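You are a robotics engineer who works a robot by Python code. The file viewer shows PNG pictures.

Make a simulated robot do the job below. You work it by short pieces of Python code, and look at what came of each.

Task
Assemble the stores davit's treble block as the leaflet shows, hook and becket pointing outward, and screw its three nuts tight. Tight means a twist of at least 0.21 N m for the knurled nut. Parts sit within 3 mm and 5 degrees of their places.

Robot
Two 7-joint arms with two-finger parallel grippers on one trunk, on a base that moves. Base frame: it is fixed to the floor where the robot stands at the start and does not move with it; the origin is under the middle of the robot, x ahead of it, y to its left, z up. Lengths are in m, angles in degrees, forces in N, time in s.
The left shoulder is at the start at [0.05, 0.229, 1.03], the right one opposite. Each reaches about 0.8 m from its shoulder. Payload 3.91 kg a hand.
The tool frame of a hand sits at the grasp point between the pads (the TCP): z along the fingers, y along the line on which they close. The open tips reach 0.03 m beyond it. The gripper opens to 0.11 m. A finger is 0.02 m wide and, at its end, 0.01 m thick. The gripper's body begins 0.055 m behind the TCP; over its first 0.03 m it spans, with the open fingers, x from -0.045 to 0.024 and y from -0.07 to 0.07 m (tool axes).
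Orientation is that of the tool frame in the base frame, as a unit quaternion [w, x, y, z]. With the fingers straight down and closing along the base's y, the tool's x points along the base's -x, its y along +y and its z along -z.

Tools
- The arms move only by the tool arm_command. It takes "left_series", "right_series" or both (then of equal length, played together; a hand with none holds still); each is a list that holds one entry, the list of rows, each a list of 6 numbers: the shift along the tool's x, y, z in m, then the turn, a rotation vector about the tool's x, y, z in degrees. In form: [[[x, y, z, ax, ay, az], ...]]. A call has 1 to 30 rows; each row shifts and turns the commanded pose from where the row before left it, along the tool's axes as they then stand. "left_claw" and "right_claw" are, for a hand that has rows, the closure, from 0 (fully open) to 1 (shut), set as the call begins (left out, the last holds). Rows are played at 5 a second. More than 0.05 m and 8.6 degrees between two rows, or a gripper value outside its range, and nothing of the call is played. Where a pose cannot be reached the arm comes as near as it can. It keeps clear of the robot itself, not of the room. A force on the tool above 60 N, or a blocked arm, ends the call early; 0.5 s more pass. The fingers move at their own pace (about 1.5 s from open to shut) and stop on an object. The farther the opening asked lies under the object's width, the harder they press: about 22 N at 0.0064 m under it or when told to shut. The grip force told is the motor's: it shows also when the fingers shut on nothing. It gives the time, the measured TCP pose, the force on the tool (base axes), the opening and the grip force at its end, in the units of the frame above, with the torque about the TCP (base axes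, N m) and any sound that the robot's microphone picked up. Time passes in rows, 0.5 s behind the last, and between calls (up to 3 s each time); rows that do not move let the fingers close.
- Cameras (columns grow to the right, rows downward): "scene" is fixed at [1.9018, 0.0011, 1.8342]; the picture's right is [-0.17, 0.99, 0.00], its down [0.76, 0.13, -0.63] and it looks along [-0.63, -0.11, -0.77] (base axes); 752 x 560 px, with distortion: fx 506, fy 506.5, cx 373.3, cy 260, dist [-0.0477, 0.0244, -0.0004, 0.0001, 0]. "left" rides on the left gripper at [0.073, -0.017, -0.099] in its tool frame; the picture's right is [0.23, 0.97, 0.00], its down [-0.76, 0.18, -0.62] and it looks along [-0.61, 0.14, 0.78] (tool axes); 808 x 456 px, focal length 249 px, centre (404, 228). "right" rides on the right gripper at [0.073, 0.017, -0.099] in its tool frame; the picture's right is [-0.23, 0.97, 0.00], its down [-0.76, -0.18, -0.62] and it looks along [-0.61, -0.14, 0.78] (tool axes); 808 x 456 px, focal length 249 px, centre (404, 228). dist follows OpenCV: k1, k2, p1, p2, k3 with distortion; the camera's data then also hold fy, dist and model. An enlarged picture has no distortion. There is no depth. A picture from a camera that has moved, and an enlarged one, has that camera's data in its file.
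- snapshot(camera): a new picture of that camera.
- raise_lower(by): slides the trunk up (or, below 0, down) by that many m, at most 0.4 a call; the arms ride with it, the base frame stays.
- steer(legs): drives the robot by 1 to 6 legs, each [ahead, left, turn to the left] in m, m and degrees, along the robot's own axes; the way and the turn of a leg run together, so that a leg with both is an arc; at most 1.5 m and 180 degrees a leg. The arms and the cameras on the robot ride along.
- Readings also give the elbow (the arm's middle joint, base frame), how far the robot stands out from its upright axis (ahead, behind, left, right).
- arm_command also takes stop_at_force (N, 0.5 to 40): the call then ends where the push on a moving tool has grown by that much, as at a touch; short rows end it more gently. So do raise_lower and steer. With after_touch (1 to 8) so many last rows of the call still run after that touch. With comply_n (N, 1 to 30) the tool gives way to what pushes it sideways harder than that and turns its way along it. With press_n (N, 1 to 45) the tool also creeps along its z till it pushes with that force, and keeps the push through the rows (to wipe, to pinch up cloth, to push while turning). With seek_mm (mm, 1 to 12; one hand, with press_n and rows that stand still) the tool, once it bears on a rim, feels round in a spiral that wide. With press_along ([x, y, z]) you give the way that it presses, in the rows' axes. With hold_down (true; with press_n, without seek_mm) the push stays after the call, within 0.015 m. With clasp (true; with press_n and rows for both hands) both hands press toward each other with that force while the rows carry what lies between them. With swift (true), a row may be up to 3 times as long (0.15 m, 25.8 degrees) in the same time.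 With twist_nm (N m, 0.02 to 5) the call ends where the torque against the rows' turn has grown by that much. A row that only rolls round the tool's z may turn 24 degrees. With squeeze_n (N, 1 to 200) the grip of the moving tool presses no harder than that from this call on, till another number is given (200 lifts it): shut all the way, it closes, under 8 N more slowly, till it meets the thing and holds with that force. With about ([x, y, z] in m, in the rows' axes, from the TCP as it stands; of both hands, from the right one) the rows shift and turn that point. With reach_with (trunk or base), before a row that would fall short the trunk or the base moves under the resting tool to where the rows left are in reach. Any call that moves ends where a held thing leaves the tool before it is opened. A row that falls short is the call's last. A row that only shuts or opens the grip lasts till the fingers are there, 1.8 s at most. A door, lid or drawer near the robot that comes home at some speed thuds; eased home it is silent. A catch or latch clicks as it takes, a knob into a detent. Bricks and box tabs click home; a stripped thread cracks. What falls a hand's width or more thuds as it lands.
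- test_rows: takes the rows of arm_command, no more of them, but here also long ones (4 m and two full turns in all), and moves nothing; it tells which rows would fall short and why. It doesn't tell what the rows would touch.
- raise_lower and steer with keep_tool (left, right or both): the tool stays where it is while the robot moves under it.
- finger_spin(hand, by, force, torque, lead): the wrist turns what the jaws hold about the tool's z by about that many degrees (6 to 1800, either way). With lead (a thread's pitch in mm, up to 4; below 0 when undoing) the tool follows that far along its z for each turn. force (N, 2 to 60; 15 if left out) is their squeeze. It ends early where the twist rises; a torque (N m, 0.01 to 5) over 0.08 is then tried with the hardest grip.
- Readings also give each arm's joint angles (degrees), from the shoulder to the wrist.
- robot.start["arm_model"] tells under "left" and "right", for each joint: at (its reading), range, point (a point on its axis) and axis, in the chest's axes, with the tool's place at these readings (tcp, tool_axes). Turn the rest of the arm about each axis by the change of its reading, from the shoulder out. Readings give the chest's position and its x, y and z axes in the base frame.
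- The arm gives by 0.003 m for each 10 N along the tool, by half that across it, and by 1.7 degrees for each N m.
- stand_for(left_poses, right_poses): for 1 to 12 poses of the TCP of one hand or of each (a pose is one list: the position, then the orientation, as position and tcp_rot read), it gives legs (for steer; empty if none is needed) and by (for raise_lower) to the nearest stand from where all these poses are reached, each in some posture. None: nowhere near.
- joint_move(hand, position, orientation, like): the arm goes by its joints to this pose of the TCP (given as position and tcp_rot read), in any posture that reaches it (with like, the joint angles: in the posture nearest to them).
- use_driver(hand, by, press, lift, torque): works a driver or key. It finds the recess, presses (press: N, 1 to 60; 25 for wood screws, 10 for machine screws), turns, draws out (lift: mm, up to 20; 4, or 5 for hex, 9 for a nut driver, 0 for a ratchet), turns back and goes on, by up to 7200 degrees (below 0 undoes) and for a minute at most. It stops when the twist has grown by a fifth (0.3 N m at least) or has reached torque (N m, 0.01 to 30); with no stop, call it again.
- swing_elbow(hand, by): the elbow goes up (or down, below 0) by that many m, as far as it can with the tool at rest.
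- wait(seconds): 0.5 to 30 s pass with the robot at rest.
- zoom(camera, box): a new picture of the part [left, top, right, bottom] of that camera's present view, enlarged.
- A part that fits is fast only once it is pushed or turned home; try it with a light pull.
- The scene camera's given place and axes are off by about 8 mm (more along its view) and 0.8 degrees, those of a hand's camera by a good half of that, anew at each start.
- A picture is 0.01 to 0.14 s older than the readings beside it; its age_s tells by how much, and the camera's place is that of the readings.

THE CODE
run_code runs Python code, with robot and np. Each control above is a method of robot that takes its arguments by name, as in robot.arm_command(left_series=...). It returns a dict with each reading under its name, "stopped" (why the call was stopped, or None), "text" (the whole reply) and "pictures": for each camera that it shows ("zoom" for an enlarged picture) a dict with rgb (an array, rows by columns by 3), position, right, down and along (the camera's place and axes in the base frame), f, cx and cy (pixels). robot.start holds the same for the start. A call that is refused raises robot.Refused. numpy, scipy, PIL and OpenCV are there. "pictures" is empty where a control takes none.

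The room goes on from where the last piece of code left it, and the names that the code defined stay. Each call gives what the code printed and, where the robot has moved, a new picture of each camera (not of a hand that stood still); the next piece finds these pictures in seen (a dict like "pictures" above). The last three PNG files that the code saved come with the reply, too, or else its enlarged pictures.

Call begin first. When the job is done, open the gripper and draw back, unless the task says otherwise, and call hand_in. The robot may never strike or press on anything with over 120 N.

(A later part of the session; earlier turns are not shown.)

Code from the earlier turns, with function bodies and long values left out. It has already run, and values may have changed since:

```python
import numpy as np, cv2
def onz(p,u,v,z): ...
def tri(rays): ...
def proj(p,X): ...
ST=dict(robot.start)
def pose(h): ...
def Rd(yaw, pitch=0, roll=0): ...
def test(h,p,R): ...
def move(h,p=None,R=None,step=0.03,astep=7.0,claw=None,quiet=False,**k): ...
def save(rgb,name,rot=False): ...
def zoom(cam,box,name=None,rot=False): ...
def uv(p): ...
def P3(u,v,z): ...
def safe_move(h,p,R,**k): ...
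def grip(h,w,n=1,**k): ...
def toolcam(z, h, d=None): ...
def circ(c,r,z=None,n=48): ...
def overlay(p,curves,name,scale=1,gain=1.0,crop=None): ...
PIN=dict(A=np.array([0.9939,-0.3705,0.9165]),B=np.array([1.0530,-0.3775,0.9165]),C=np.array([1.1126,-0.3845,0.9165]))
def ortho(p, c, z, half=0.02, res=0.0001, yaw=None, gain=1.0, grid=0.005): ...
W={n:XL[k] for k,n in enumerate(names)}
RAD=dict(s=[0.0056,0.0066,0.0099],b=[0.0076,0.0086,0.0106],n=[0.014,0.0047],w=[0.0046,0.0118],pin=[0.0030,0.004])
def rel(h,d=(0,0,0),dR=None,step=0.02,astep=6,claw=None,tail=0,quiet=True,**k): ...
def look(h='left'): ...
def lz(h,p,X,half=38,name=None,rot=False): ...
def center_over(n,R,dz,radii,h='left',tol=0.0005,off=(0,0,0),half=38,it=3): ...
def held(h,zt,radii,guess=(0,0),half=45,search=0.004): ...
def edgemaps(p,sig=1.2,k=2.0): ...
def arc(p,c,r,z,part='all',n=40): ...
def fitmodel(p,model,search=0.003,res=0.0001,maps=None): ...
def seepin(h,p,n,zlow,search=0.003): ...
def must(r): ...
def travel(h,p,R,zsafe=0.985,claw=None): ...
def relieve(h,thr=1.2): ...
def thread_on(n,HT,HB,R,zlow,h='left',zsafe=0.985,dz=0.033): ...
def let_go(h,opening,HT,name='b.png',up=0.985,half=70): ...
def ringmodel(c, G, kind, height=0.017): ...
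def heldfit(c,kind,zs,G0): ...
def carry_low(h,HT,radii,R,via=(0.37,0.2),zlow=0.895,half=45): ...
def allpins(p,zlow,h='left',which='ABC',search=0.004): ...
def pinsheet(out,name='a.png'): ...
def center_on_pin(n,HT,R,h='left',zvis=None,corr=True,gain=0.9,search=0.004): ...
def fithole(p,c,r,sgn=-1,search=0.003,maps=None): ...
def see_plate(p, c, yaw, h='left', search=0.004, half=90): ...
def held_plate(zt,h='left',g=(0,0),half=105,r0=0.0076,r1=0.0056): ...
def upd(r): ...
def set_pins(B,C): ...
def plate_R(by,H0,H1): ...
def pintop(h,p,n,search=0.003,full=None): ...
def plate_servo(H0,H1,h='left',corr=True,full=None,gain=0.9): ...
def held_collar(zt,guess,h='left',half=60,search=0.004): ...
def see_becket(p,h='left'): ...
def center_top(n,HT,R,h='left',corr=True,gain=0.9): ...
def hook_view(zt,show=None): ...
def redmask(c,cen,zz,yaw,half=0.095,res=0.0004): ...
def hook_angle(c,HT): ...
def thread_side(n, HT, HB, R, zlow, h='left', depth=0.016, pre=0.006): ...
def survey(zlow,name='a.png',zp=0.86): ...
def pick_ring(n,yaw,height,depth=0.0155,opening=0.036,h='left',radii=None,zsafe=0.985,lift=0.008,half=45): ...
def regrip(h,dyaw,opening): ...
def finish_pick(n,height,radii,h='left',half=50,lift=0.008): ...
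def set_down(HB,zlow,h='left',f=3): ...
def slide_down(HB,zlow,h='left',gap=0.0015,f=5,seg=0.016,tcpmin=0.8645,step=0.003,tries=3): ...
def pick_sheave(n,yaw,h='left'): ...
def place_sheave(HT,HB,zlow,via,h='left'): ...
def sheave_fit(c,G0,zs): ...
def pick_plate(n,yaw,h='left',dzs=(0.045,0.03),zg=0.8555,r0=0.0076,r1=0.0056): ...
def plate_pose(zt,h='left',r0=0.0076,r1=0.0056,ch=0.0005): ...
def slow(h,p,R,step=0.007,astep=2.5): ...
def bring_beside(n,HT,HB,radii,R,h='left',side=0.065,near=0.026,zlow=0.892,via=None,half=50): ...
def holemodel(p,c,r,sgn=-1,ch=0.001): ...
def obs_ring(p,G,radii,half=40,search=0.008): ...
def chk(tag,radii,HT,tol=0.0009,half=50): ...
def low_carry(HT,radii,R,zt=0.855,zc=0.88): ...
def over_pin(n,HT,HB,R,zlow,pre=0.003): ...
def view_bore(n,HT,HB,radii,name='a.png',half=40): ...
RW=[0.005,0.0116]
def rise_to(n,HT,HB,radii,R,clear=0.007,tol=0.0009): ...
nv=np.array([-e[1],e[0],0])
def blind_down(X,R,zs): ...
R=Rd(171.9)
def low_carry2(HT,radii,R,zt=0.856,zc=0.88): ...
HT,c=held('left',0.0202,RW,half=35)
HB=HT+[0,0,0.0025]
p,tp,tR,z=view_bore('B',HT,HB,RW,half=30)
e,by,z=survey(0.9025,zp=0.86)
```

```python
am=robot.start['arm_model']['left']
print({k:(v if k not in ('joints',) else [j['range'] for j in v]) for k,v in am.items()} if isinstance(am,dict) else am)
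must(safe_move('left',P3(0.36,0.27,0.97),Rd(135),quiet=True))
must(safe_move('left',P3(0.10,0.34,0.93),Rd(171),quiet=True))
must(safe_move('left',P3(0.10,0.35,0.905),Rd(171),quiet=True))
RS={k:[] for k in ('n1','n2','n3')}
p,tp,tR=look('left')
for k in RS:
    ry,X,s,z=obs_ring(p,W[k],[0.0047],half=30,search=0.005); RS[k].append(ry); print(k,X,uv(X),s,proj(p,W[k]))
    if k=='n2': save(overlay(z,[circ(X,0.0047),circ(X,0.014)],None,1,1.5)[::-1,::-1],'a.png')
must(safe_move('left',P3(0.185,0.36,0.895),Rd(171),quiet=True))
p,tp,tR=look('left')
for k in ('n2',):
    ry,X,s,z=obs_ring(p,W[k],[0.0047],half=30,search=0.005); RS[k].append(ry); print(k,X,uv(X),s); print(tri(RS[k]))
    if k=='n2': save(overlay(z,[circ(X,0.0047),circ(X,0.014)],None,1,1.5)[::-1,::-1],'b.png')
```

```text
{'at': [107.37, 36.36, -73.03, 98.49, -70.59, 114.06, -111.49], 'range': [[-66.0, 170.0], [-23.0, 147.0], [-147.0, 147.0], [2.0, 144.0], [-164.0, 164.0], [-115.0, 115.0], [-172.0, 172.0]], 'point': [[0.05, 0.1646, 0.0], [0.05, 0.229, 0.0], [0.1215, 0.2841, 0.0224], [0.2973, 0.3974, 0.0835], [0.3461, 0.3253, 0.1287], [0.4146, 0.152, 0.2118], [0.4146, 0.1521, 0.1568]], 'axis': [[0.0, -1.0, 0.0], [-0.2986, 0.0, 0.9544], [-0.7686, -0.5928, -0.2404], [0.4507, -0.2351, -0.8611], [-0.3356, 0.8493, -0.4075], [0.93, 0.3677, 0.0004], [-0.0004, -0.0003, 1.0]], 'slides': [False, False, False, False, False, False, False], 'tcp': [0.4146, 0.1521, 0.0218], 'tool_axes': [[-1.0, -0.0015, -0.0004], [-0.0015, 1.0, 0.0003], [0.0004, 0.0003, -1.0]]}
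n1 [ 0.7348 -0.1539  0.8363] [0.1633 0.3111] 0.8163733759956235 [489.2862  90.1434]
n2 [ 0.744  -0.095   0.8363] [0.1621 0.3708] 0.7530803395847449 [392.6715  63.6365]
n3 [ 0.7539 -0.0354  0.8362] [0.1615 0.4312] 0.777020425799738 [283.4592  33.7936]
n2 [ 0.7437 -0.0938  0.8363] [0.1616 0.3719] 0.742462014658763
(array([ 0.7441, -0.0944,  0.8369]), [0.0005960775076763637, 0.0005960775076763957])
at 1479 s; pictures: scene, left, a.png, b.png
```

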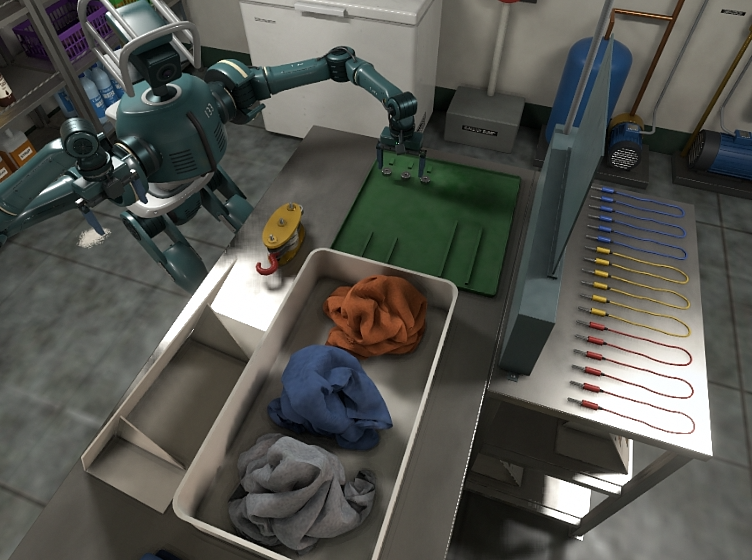

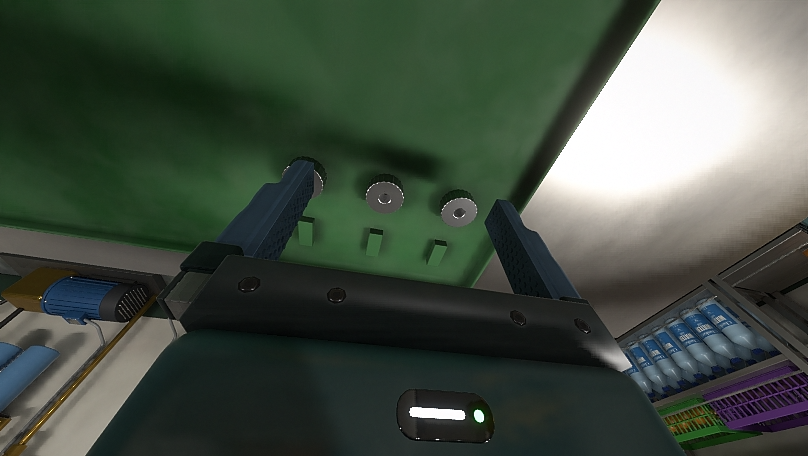

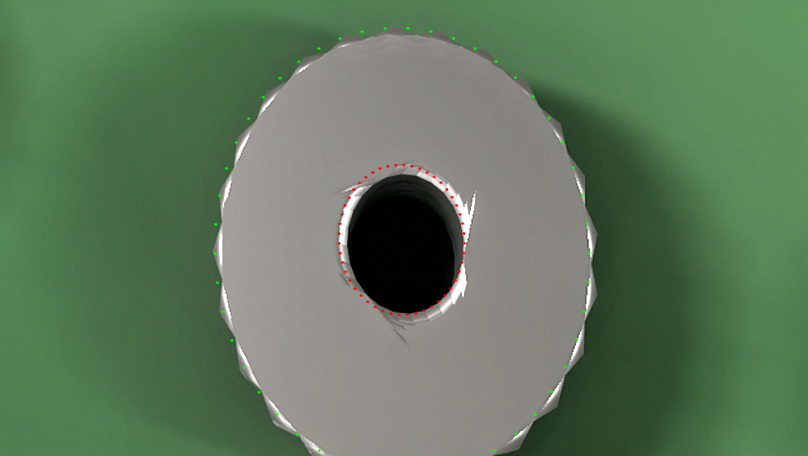

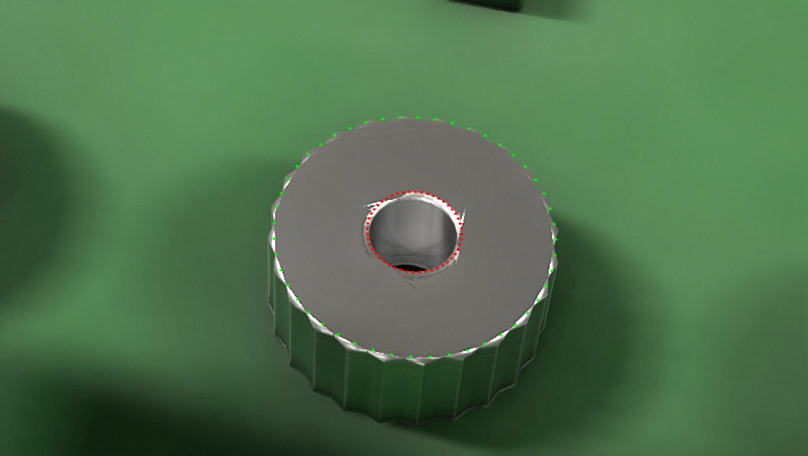

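```python
X=W['n2'].copy(); X[:2]=[0.7437,-0.0938]
mp=edgemaps(z)
for zt in (0.835,0.8363,0.8375):
    out=[]
    for r in (0.0136,0.0138,0.014,0.0142):
        c=np.array([X[0],X[1],zt]); d,s,Xm=fitmodel(z,[arc(z,c,r,zt,'all',96)],0.002,0.0001,mp); out.append((r,(uv(c+d)*1000).round(1).tolist(),round(s,2)))
    print(zt,out)
c=np.array([X[0],X[1],0.8363]); d,s,Xm=fitmodel(z,[arc(z,c,0.0138,c[2],'all',96)],0.002,0.0001,mp); c=c+d
save(ortho(z,c,c[2],(0.017,0.022),0.00005,yaw=170,gain=1.0,grid=0.002),'a.png')
save(overlay(z,[circ(c,0.0145,0.8235),circ(c,0.0145,0.8355),circ(c,0.0042,0.8357)],None,1,2.5)[::-1,::-1],'b.png')
```

```text
0.835 [(0.0136, [161.3, 371.7], 0.42), (0.0138, [161.1, 371.8], 0.61), (0.014, [161.0, 372.0], 0.67), (0.0142, [161.2, 371.7], 0.7)]
0.8363 [(0.0136, [161.9, 371.9], 0.57), (0.0138, [161.9, 372.2], 0.59), (0.014, [161.7, 372.1], 0.62), (0.0142, [162.0, 371.9], 0.7)]
0.8375 [(0.0136, [162.6, 372.0], 0.61), (0.0138, [162.6, 372.2], 0.67), (0.014, [162.8, 371.9], 0.71), (0.0142, [162.7, 371.9], 0.62)]
at 1479 s; pictures: a.png, b.png
```

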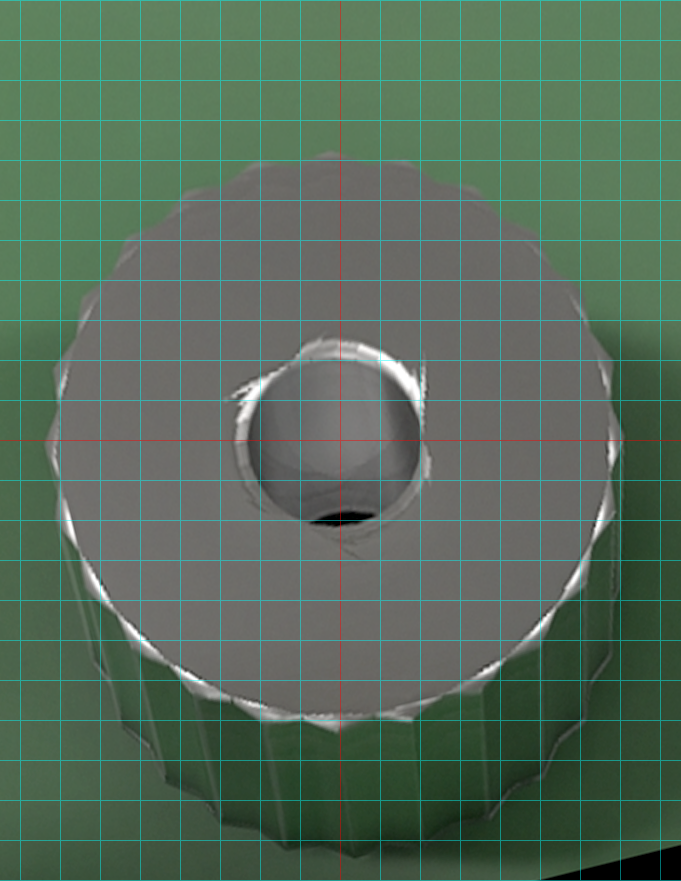

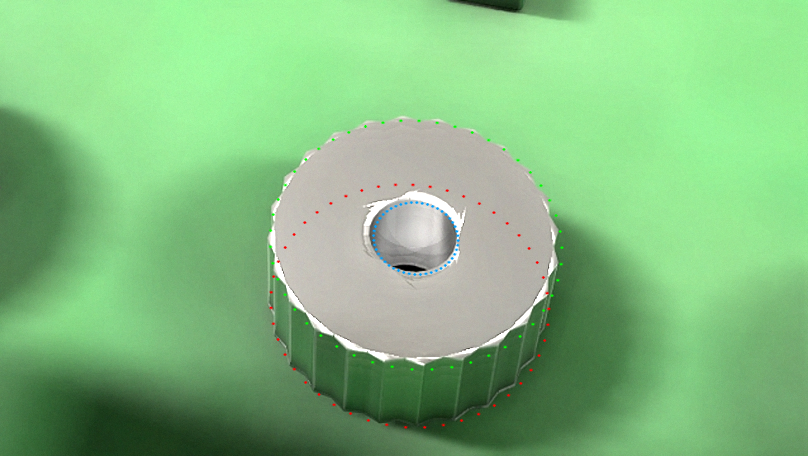

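```python
RN=[0.00425,0.01415]; RAD['n']=RN
def pick_nut(n,R):
    must(safe_move('left',W[n]+[0,0,0.06],R,claw=1-0.04/0.11,quiet=True))
    z,tp=center_over(n,R,0.042,RN,tol=0.0006,it=2,half=34)
    must(rel('left',(0,0,0.858-tp[2]),step=0.004,stop_at_force=3))
    z,tp=center_over(n,R,0.858-W[n][2],RN,tol=0.0003,it=2,half=34)
    r=rel('left',(0,0,-0.007),step=0.001,stop_at_force=2.5,quiet=False)
    for i in range(3):
        H,c=held('left',0.0174,RN,half=34)
        if np.linalg.norm(H[:2])<0.0004: break
        d=pose('left')[1].apply([H[0],H[1],0]); rel('left',(d[0],d[1],0))
    grip('left',0.0,n=6)
    H0,c=held('left',0.0174,RN,half=34)
    must(rel('left',(0,0,0.005),step=0.003)); upd(robot.wait(seconds=1))
    HT,c=held('left',0.0174,RN,half=34); print('width',ST['left_grip_width'],'F',ST['left_mean force'])
    HB=HT+[0,0,0.0126]
    save(overlay(c,[circ(HT,RN[0]),circ(HT,0.0144),circ(HB,0.0144)],None,1,2.0)[::-1,::-1],'a.png')
    return HT,HB
HT,HB=pick_nut('n1',R)
```

```text
n1 [ 733.8473 -153.4459  836.2874] score 0.77 d [  0.6  -0.  -18.2] ang 0.26
n1 [ 734.5473 -153.6459  836.2874] score 0.67 d [-0.7  0.1  0.8] ang 0.28
n1 [ 734.6473 -153.7459  836.2874] score 0.60 d [-0.1 -0.5  0.7] ang 0.52
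n1 [ 734.6473 -153.8459  836.2874] score 0.61 d [-0.2 -0.1  0.7] ang 0.56
left at [0.733, -0.1537, 0.8548] F [0.7, 0.2, -0.1] None w 0.0404 stop: stopped in row 7 (left hand): the force on the tool changed by as much as was asked; the commanded pose now lies on the row's line, as far along as the tool got
held [ 0.6 -1.  17.4] score 0.58
held [-0.3 -0.7 17.4] score 0.57
held [ 0.2  0.7 17.4] score 0.58
left grip 0.028 force 21.8 None
held [-0.5 -0.2 17.4] score 0.55
held [-0.5 -0.1 17.4] score 0.55
width 0.028 F [0.09, -0.38, -0.52]
at 1495 s; pictures: scene, left, a.png
```

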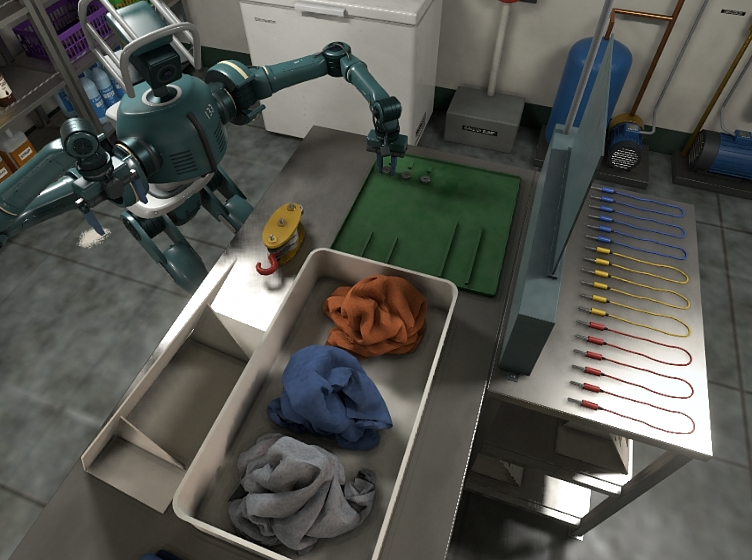

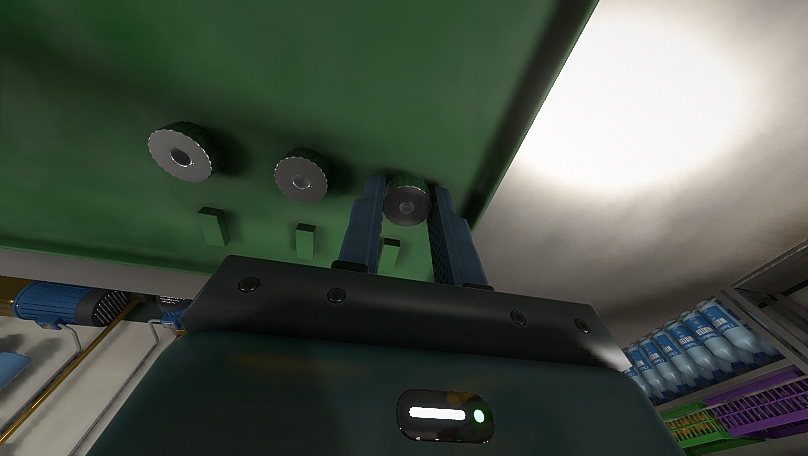

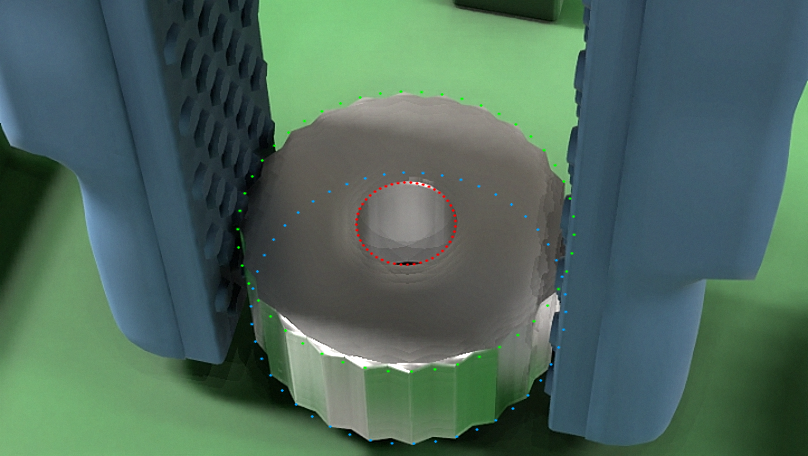

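```python
r=rel('left',(0,0,-0.009),step=0.001,stop_at_force=3,quiet=False)
p,tp,tR=look('left'); print('nut touch',tp)
grip('left',0.038,n=1)
r=upd(robot.arm_command(left_series=[[[0.0]*6]*4],press_n=2.5)); print(ST['left_position'],ST['left_mean force'])
p,tp,tR=look('left'); print('tips touch',tp)
H,c=held('left',0.0172,RN,half=34)
save(overlay(c,[circ(H,RN[0]),circ(H+[0,0,0.0006],0.0145),circ(H+[0,0,0.0122],0.0145)],None,1,2.0)[::-1,::-1],'a.png')
```

```text
left at [0.7343, -0.1529, 0.8537] F [0.9, 0.7, -0.2] None w 0.028 stop: stopped in row 9 (left hand): the force on the tool changed by as much as was asked; the commanded pose now lies on the row's line, as far along as the tool got
nut touch [ 0.735  -0.1527  0.8544]
left grip 0.0382 force 0.1 None
[0.7353, -0.1525, 0.8538] [-0.56, 0.08, 2.5]
tips touch [ 0.735  -0.1527  0.8544]
held [-0.3  0.  17.2] score 0.58
at 1501 s; pictures: scene, left, a.png
```

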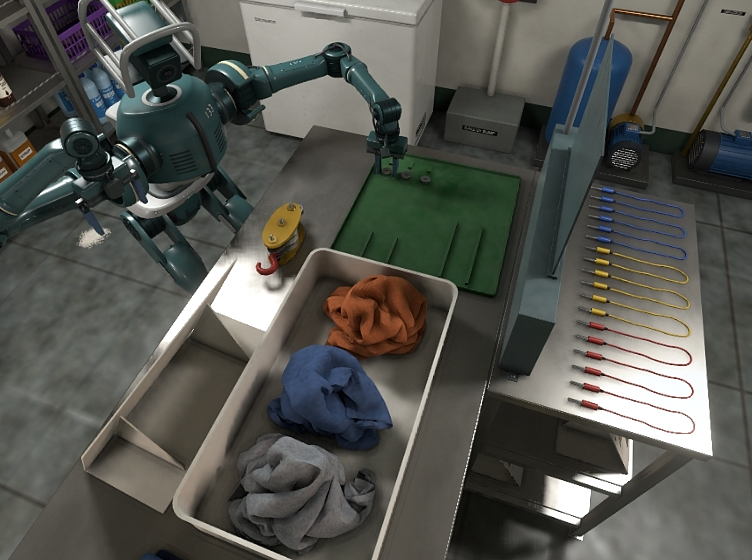

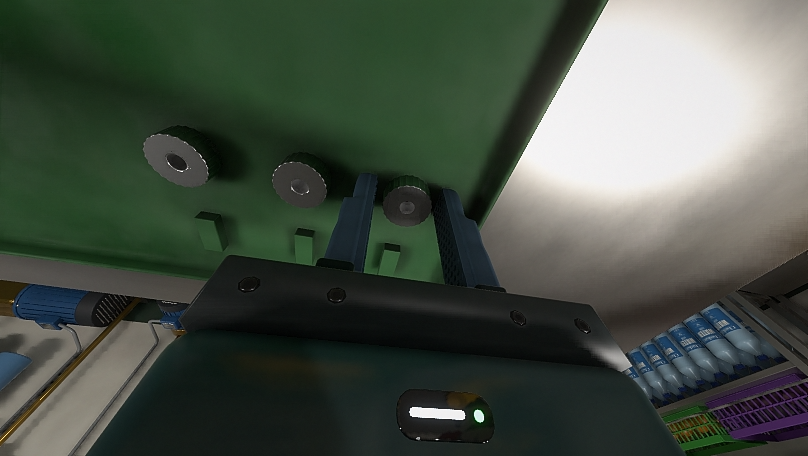

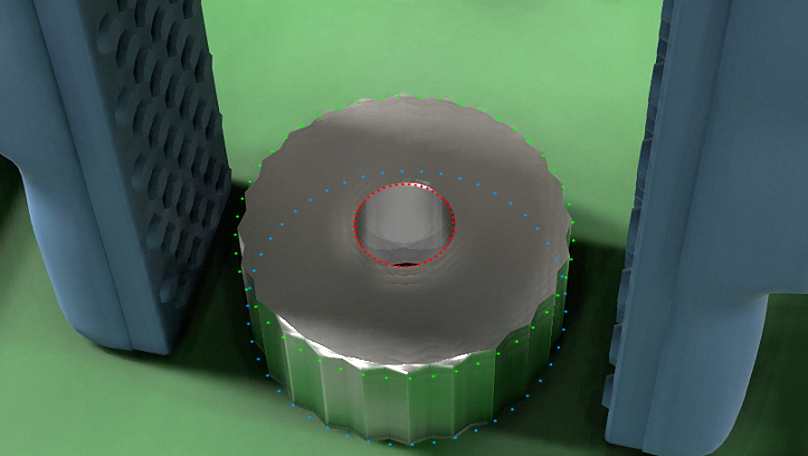

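```python
def nutmodel(c,X):
    X=np.array(X,float)
    return [arc(c,X,0.00425,X[2]+0.0005,'all',40),arc(c,X,0.0141,X[2]+0.0005,'far',60),arc(c,X,0.0141,X[2]+0.012,'near',60),arc(c,X,0.0141,X[2]+0.0005,'near',60)]
def nut_in_hand(zt=0.0175,guess=(0,0),name=None,half=34,search=0.003):
    p,tp,tR=look('left'); G=np.array([guess[0],guess[1],zt]); z=lz('left',p,tp+tR.apply(G+[0,0,0.003]),half); c=toolcam(z,'left')
    d,s,Xm=fitmodel(c,nutmodel(c,G),search,0.0001,edgemaps(c,sig=2.0)); X=G+d; print('nut in hand',(X*1000).round(2),'score %.2f'%s,'w',ST['left_grip_width'])
    if name: save(overlay(c,[Xm],None,1,2.0)[::-1,::-1],name)
    return X
H=nut_in_hand()
rel('left',pose('left')[1].apply([H[0],H[1],-0.0007]))
H=nut_in_hand()
grip('left',0.0,n=6)
must(rel('left',(0,0,0.005),step=0.003))
HT=nut_in_hand(name='a.png'); HB=HT+[0,0,0.0125]
```

```text
nut in hand [-0.7  0.1 17.5] score 0.47 w 0.0382
nut in hand [ 0.2 -0.3 17.5] score 0.46 w 0.0381
left grip 0.0279 force 21.9 None
nut in hand [ 0.3 -0.1 17.5] score 0.43 w 0.0279
at 1505 s; pictures: scene, left, a.png
```

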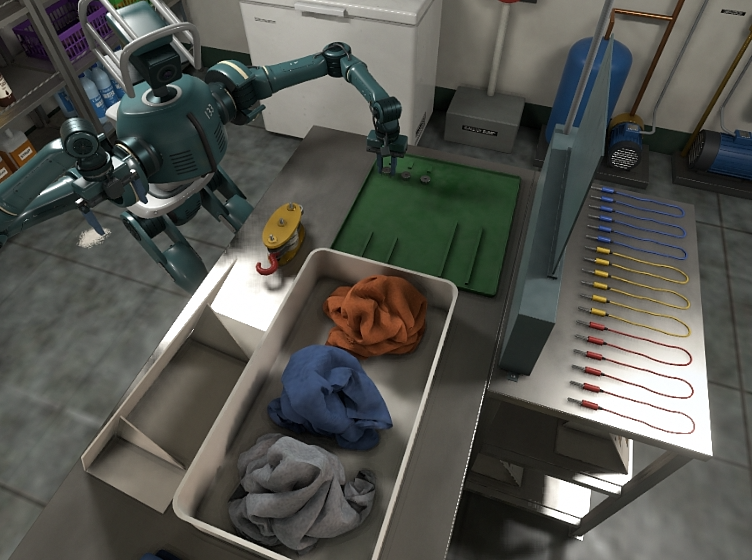

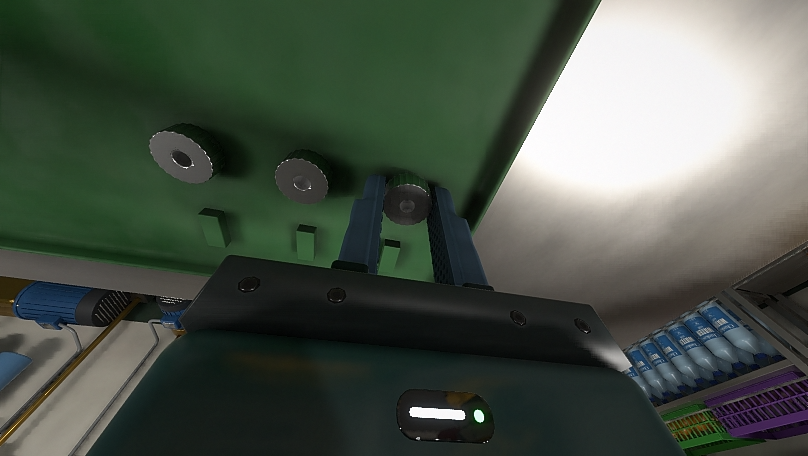

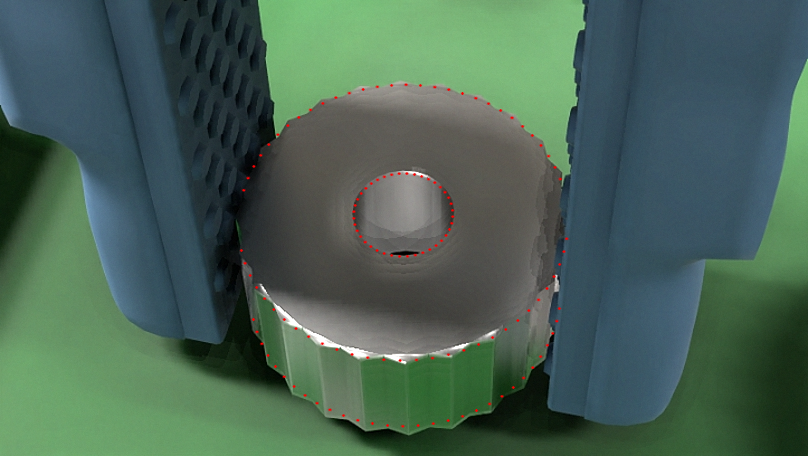

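```python
def nchk(tag,HT,tol=0.0009):
    H2=nut_in_hand(HT[2],HT[:2],search=0.005); print('   ',tag)
    if np.linalg.norm(H2-HT)>tol:
        nut_in_hand(HT[2],HT[:2],'a.png',search=0.005); raise Exception('moved in the fingers')
def nut_carry(n,HT,HB,R):
    p0,_=pose('left'); must(rel('left',(0,0,0.88-p0[2]),step=0.007))
    slow('left',P3(0.29,0.21,0.88),R,step=0.012)
    slow('left',P3(0.32,0.144,0.86),R,step=0.008); nchk('table',HT)
    must(move('left',P3(0.378,0.142,0.858),R,step=0.005,stop_at_force=4,quiet=True)); nchk('7 cm',HT)
    p,tp,tR=look('left'); zT=PIN[n][2]+0.012+HB[2]
    must(rel('left',(0,0,zT-tp[2]),step=0.007)); nchk('up',HT)
    q=PIN[n]-e*0.03; slow('left',[q[0],q[1],zT],R,step=0.007); nchk('near',HT)
nut_carry('A',HT,HB,R)
over_pin('A',HT,HB,R,0.9025,pre=0.003)
def ref_pin(n,m,HB,name=None):
    # where the held nut's axis is against pin n, judged from the neighbouring pin m in the same picture
    p,tp,tR=look('left'); X,s,zz,Xm=seepin('left',p,m,0.9025,0.004)
    k='ABC'.index(n)-'ABC'.index(m); d=tp+tR.apply(HB)-(X+0.06*k*e); print('nut - pin via',m,(d*1000).round(2),'score %.2f'%s,'kin',((tp+tR.apply(HB)-PIN[n])*1000).round(1),'tilt',np.degrees((tR*R.inv()).as_rotvec()).round(2))
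    return d,p,tp,tR
d,p,tp,tR=ref_pin('A','B',HB)
z=lz('left',p,PIN['A']-[0,0,0.002],45,'a.png',True)
```

```text
Traceback (most recent call last):
  File "code175", line 13, in <module>
    nut_carry('A',HT,HB,R)
    ~~~~~~~~~^^^^^^^^^^^^^
  File "code175", line 7, in nut_carry
    slow('left',P3(0.29,0.21,0.88),R,step=0.012)
    ~~~~^^^^^^^^^^^^^^^^^^^^^^^^^^^^^^^^^^^^^^^^
  File "code108", line 6, in slow
    return must(move(h,p,R,step=step,astep=astep,quiet=True))
  File "code39", line 5, in must
    if r is None or r['stopped']: raise Exception('stopped: %s'%(None if r is None else r['stopped']))
                                  ^^^^^^^^^^^^^^^^^^^^^^^^^^^^^^^^^^^^^^^^^^^^^^^^^^^^^^^^^^^^^^^^^^^^
Exception: stopped: stopped in row 9 (left hand): the held thing left the tool; the commanded pose is now the measured one
at 1508 s; pictures: scene, left
```

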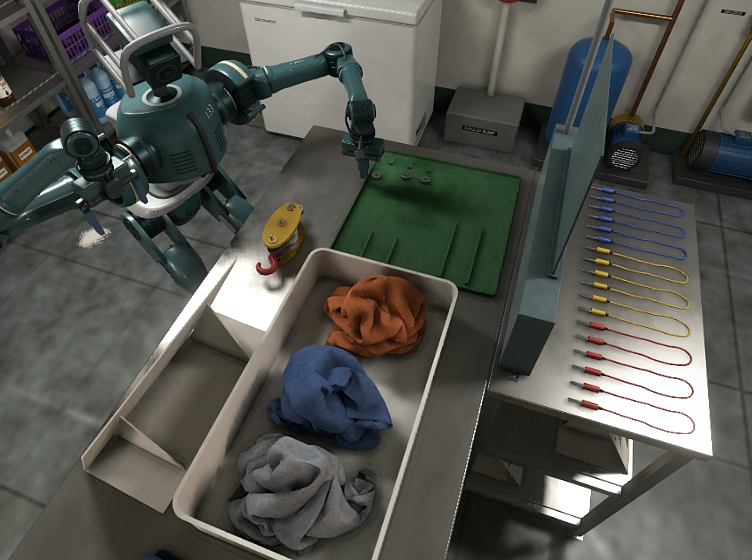

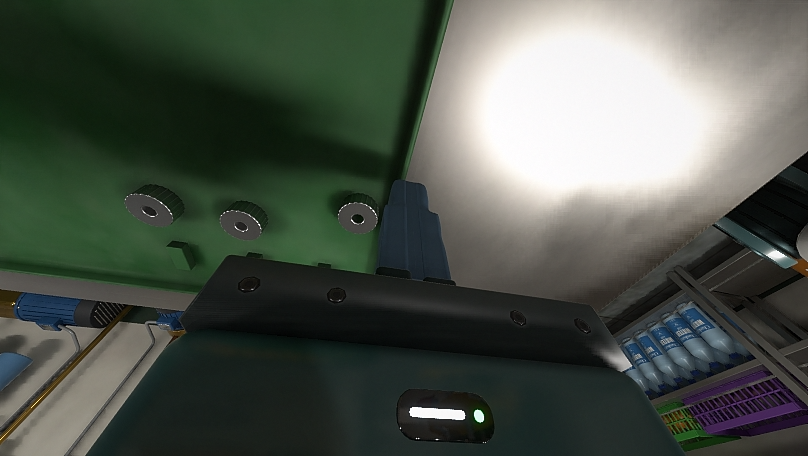

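```python
p,tp,tR=look('left'); X=onz(p,357,218,0.8363); print(uv(X)); W['n1']=X
must(rel('left',(0,0,0.025),claw=1-0.04/0.11))
must(safe_move('left',[X[0],X[1],0.905],Rd(125),quiet=True))
print(test('left',[X[0],X[1],0.853],Rd(81)))
must(safe_move('left',[X[0],X[1],0.90],Rd(90),quiet=True)); print(ST['left_joint angles'])
p,tp,tR=look('left'); z=lz('left',p,X,60,'a.png',True)
```

```text
[0.1902 0.2888]
every row is in reach
[99.2, 61.2, -91.3, 97.3, -84.9, 96.0, -117.7]
at 1514 s; pictures: scene, left, a.png
```

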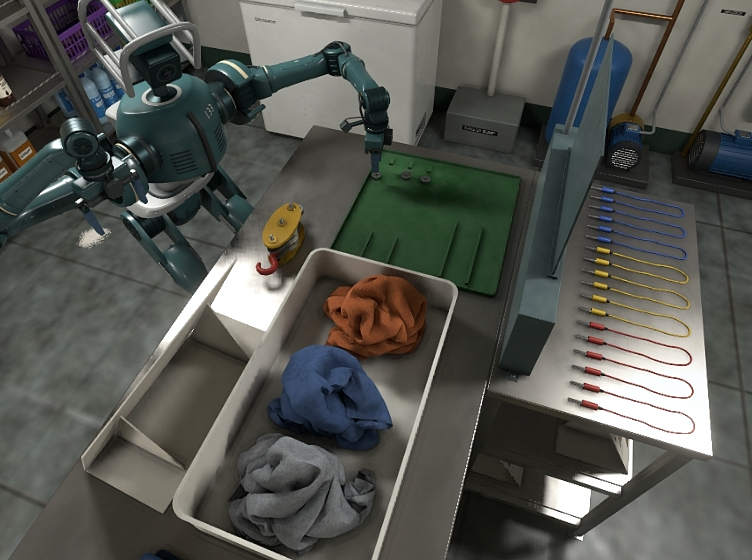

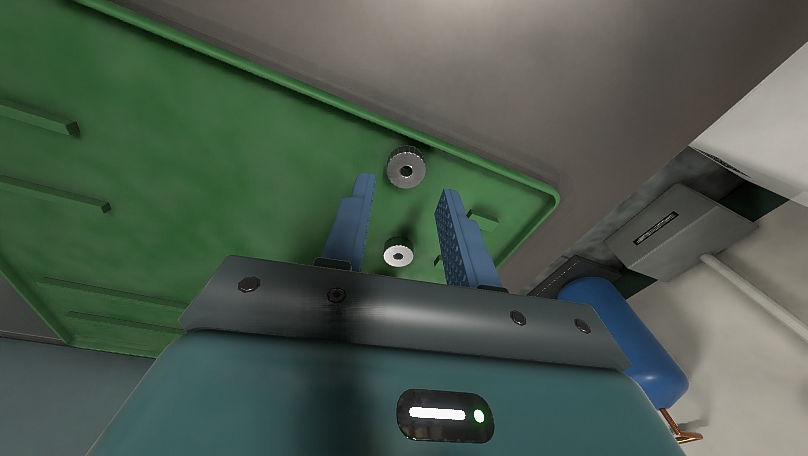

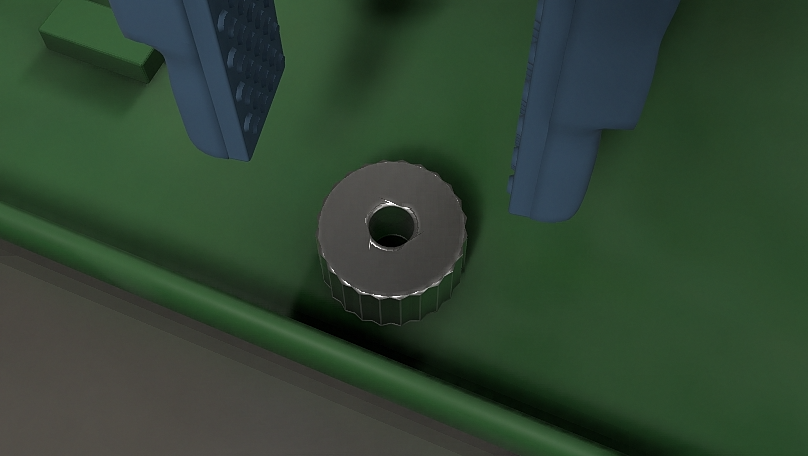

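```python
def pick_nut(n,R):
    must(safe_move('left',W[n]+[0,0,0.055],R,claw=1-0.04/0.11,quiet=True))
    z,tp=center_over(n,R,0.042,RN,tol=0.0008,it=2,half=34)
    must(rel('left',(0,0,0.858-tp[2]),step=0.004,stop_at_force=3))
    z,tp=center_over(n,R,0.858-W[n][2],RN,tol=0.0004,it=1,half=34)
    r=rel('left',(0,0,-0.007),step=0.001,stop_at_force=2.5,quiet=False)
    for i in range(4):
        H=nut_in_hand()
        if abs(H[0])<0.00045 and abs(H[1])<0.0008: break
        d=pose('left')[1].apply([H[0],H[1],0])*0.8; rel('left',(d[0],d[1],0))
    grip('left',0.0,n=6)
    must(rel('left',(0,0,0.004),step=0.003))
    HT=nut_in_hand(name='a.png'); return HT,HT+[0,0,0.0125]
HT,HB=pick_nut('n1',Rd(81))
must(rel('left',(0,0,0.876-pose('left')[0][2]),step=0.006)); print(ST['left_grip_width'])
slow('left',P3(0.225,0.235,0.876),Rd(100),step=0.007); nchk('rim',HT)
slow('left',P3(0.25,0.215,0.855),Rd(115),step=0.007); nchk('table',HT)
```

```text
n1 [ 755.8843 -181.1034  836.3   ] score 0.87 d [ -0.5   0.7 -11.8] ang 0.40
n1 [ 756.1843 -180.3034  836.3   ] score 0.91 d [-0.   0.3 -1. ] ang 0.53
n1 [ 756.5843 -181.1034  836.3   ] score 0.89 d [ 0.1 -0.4  0.5] ang 0.38
left at [0.7563, -0.1806, 0.8543] F [-0.5, 0.0, 0.1] None w 0.04 stop: stopped in row 8 (left hand): the force on the tool changed by as much as was asked; the commanded pose now lies on the row's line, as far along as the tool got
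nut in hand [ 0.7 -0.3 17.5] score 0.71 w 0.0401
nut in hand [-1.  -0.8 17.5] score 0.71 w 0.0401
nut in hand [-0.3  1.1 17.5] score 0.71 w 0.0401
nut in hand [-0.1  0.7 17.5] score 0.71 w 0.0398
left grip 0.0271 force 22.6 None
nut in hand [-0.2 -0.2 17.5] score 0.69 w 0.0272
0.0272
nut in hand [-0.3 -0.1 17.5] score 0.54 w 0.0272
    rim
nut in hand [-0.3 -0.1 17.5] score 0.50 w 0.0272
    table
at 1534 s; pictures: scene, left, a.png
```

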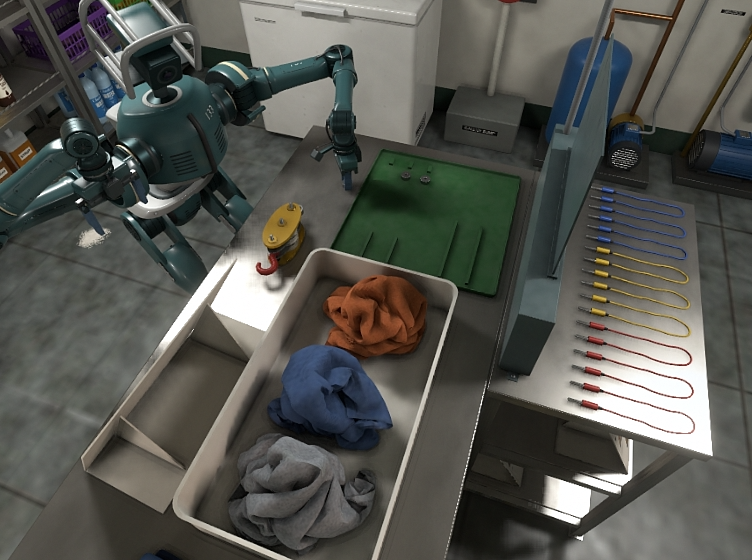

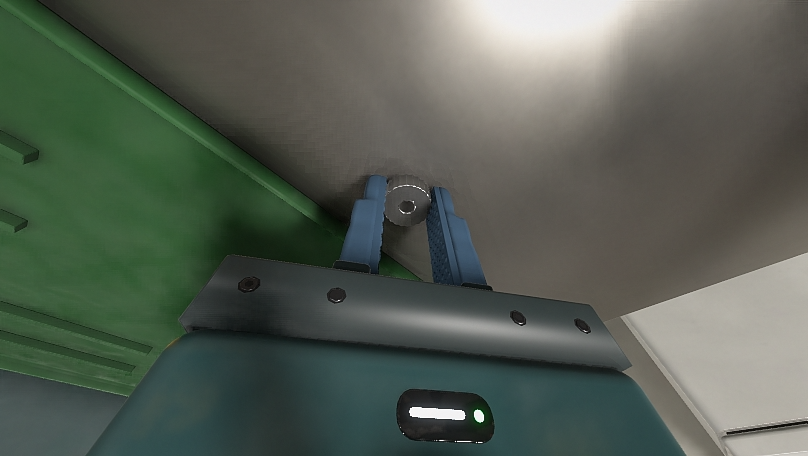

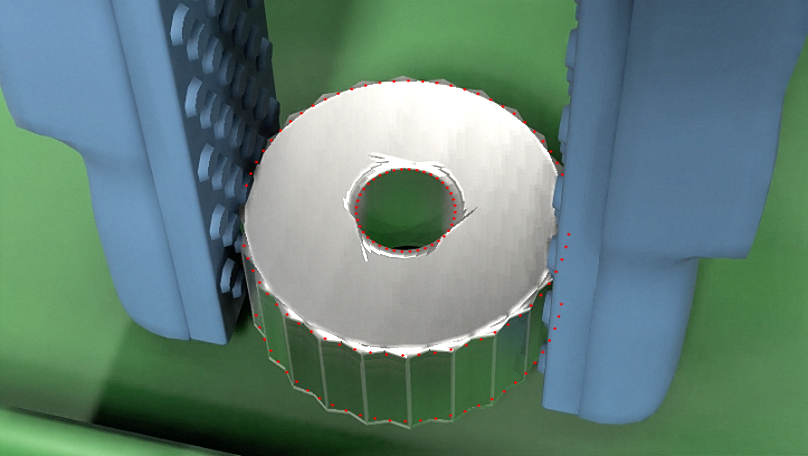

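```python
def nut_carry(n,HT,HB,R):
    slow('left',P3(0.32,0.146,0.856),R,step=0.008,astep=4); nchk('table',HT)
    must(move('left',P3(0.378,0.142,0.857),R,step=0.005,stop_at_force=4,quiet=True)); nchk('7 cm',HT)
    p,tp,tR=look('left'); zT=PIN[n][2]+0.012+HB[2]
    must(rel('left',(0,0,zT-tp[2]),step=0.007)); nchk('up',HT)
    q=PIN[n]-e*0.03; slow('left',[q[0],q[1],zT],R,step=0.007); nchk('near',HT)
def ref_pin(n,m,HB,name=None):
    # where the held nut's axis is against pin n, judged from the neighbouring pin m in the same picture
    p,tp,tR=look('left'); X,s,zz,Xm=seepin('left',p,m,0.9025,0.004)
    k='ABC'.index(n)-'ABC'.index(m); d=tp+tR.apply(HB)-(X+0.06*k*e); print('nut - pin via',m,(d*1000).round(2),'score %.2f'%s,'kin',((tp+tR.apply(HB)-PIN[n])*1000).round(1),'tilt',np.degrees((tR*R.inv()).as_rotvec()).round(2))
    return d,p,tp,tR
nut_carry('A',HT,HB,R)
over_pin('A',HT,HB,R,0.9025,pre=0.003)
d,p,tp,tR=ref_pin('A','B',HB)
z=lz('left',p,PIN['A']-[0,0,0.002],45,'a.png',True)
```

```text
nut in hand [-0.5 -0.1 17.5] score 0.43 w 0.0272
    table
nut in hand [-0.2  0.  17.5] score 0.44 w 0.0272
    7 cm
nut in hand [ 0.   0.1 17.5] score 0.43 w 0.0272
    up
nut in hand [-0.1  0.  17.5] score 0.46 w 0.0272
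    near
A [ 0.  -1.2  0. ] score 0.57
A [ 0.  -1.2  0. ] score 0.58
cross [28.7 -4.2 -1.9]
nut - pin via B [ 0.65 -0.93  3.55] score 0.70 kin [0.2 0.1 3.6] tilt [ 0.12  0.16 -0.07]
at 1553 s; pictures: scene, left, a.png
```

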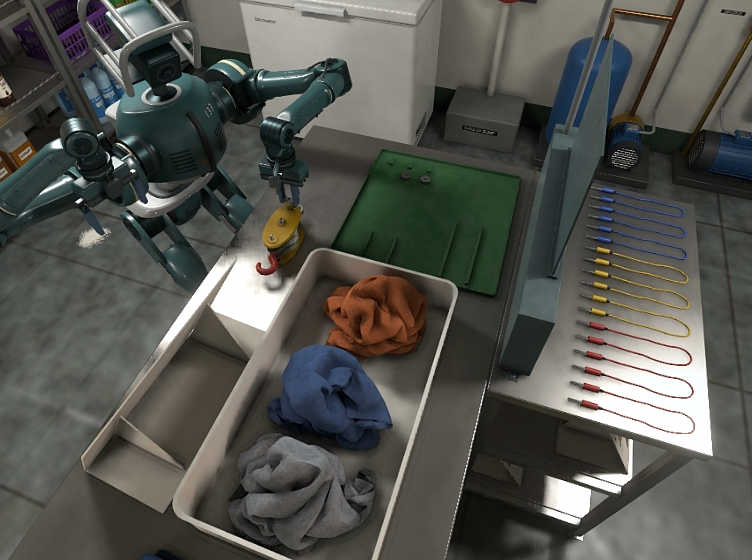

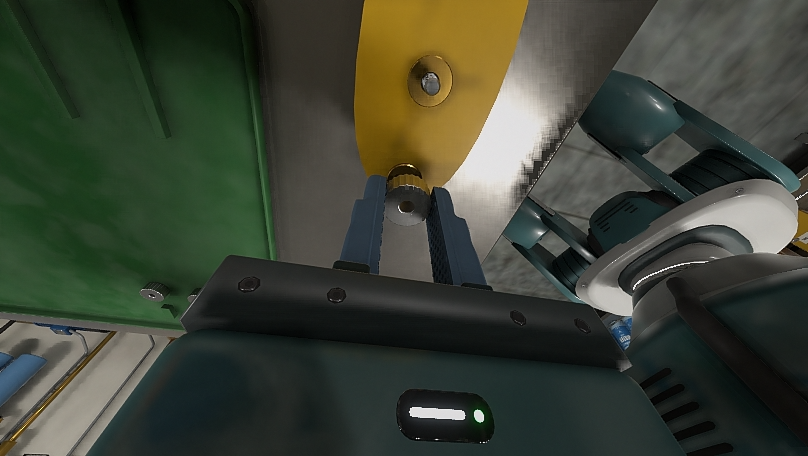

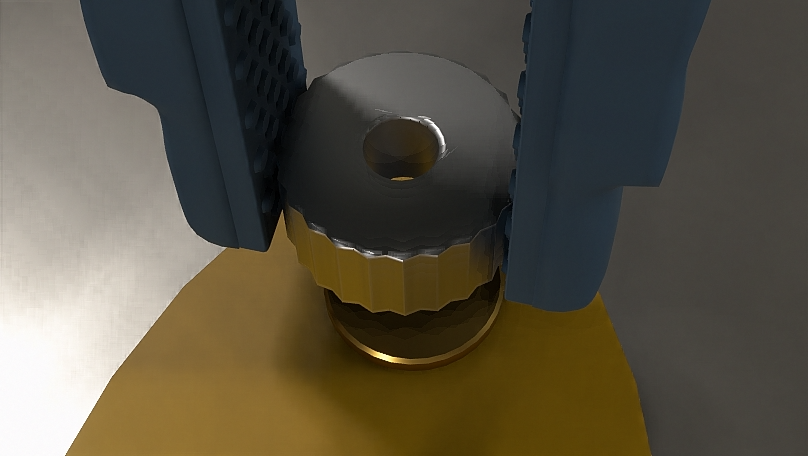

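```python
must(rel('left',(-0.0005,0.0008,0)))
d,p,tp,tR=ref_pin('A','B',HB)
r=rel('left',(-d[0]*0.7,-d[1]*0.7,-0.008),step=0.001,stop_at_force=3,quiet=False)
d,p,tp,tR=ref_pin('A','B',HB); print(tp)
r=upd(robot.arm_command(left_series=[[[0.0]*6]*5],press_n=4,comply_n=1.5)); print(ST['left_position'],ST['left_mean force'],ST['left_ft_torque'])
d,p,tp,tR=ref_pin('A','B',HB); print(tp)
nut_in_hand(name='a.png')
```

```text
nut - pin via B [0.15 0.29 1.65] score 0.68 kin [0.7 0.9 1.7] tilt [ 0.02 -0.01  0.02]
left at [0.9916, -0.3694, 0.9466] F [0.6, -0.4, -0.3] None w 0.0272 stop: stopped in row 8 (left hand): the force on the tool changed by as much as was asked; the commanded pose now lies on the row's line, as far along as the tool got
nut - pin via B [-0.28  0.89  0.16] score 0.73 kin [-0.6  2.6  0.2] tilt [0.02 0.01 0.07]
[ 0.9924 -0.3696  0.9467]
[0.9926, -0.3718, 0.9418] [1.72, -1.03, 1.17] [-0.06, 0.01, 0.01]
nut - pin via B [-0.11  0.65 -4.35] score 0.72 kin [-0.1  1.4 -4.3] tilt [-0.1  -0.28  0.04]
[ 0.9928 -0.3707  0.9422]
nut in hand [-0.1 -0.  17.5] score 0.55 w 0.0272
at 1559 s; pictures: scene, left, a.png
```

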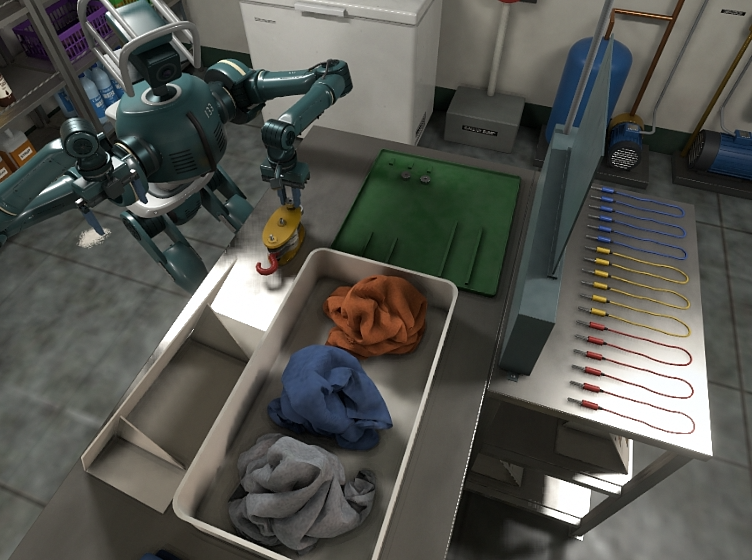

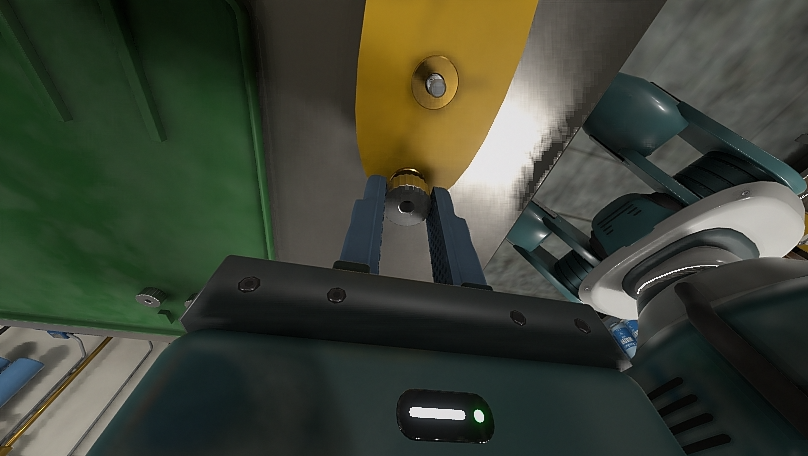

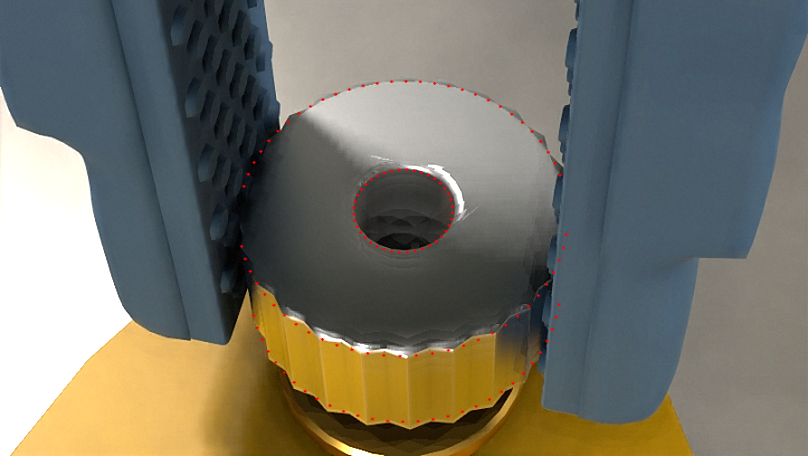

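```python
r=upd(robot.arm_command(left_series=[[[0.0]*6]*6],press_n=4,comply_n=1)); print(ST['left_position'],ST['left_mean force'],ST['left_ft_torque'],ST['left_joint angles'])
d,p,tp,tR=ref_pin('A','B',HB); print(tp)
print([l for l in r['text'].split('\n') if not l.startswith(('left_','right_','chest','clock'))])
```

```text
[0.993, -0.3705, 0.9377] [0.69, -1.25, 0.92] [-0.03, 0.03, 0.01] [104.4, 22.3, -88.9, 102.7, -75.5, 93.2, 8.9]
nut - pin via B [ 0.49  0.32 -8.91] score 0.75 kin [ 0.1  1.3 -8.9] tilt [-0.05 -0.15 -0.01]
[ 0.993  -0.3708  0.9376]
["left joints allow a turn about the tool's z of: [180.0, -200.0]", 'trunk travel left (down, up): [-0.251, 0.252]', 'robot x, y, heading: [0.8459, -0.7494, 64.0]', 'stands out: [0.463, 0.295, 0.38, 0.594]', 'stops so far: 2']
at 1561 s; pictures: scene, left, 2734_zoom.png
```

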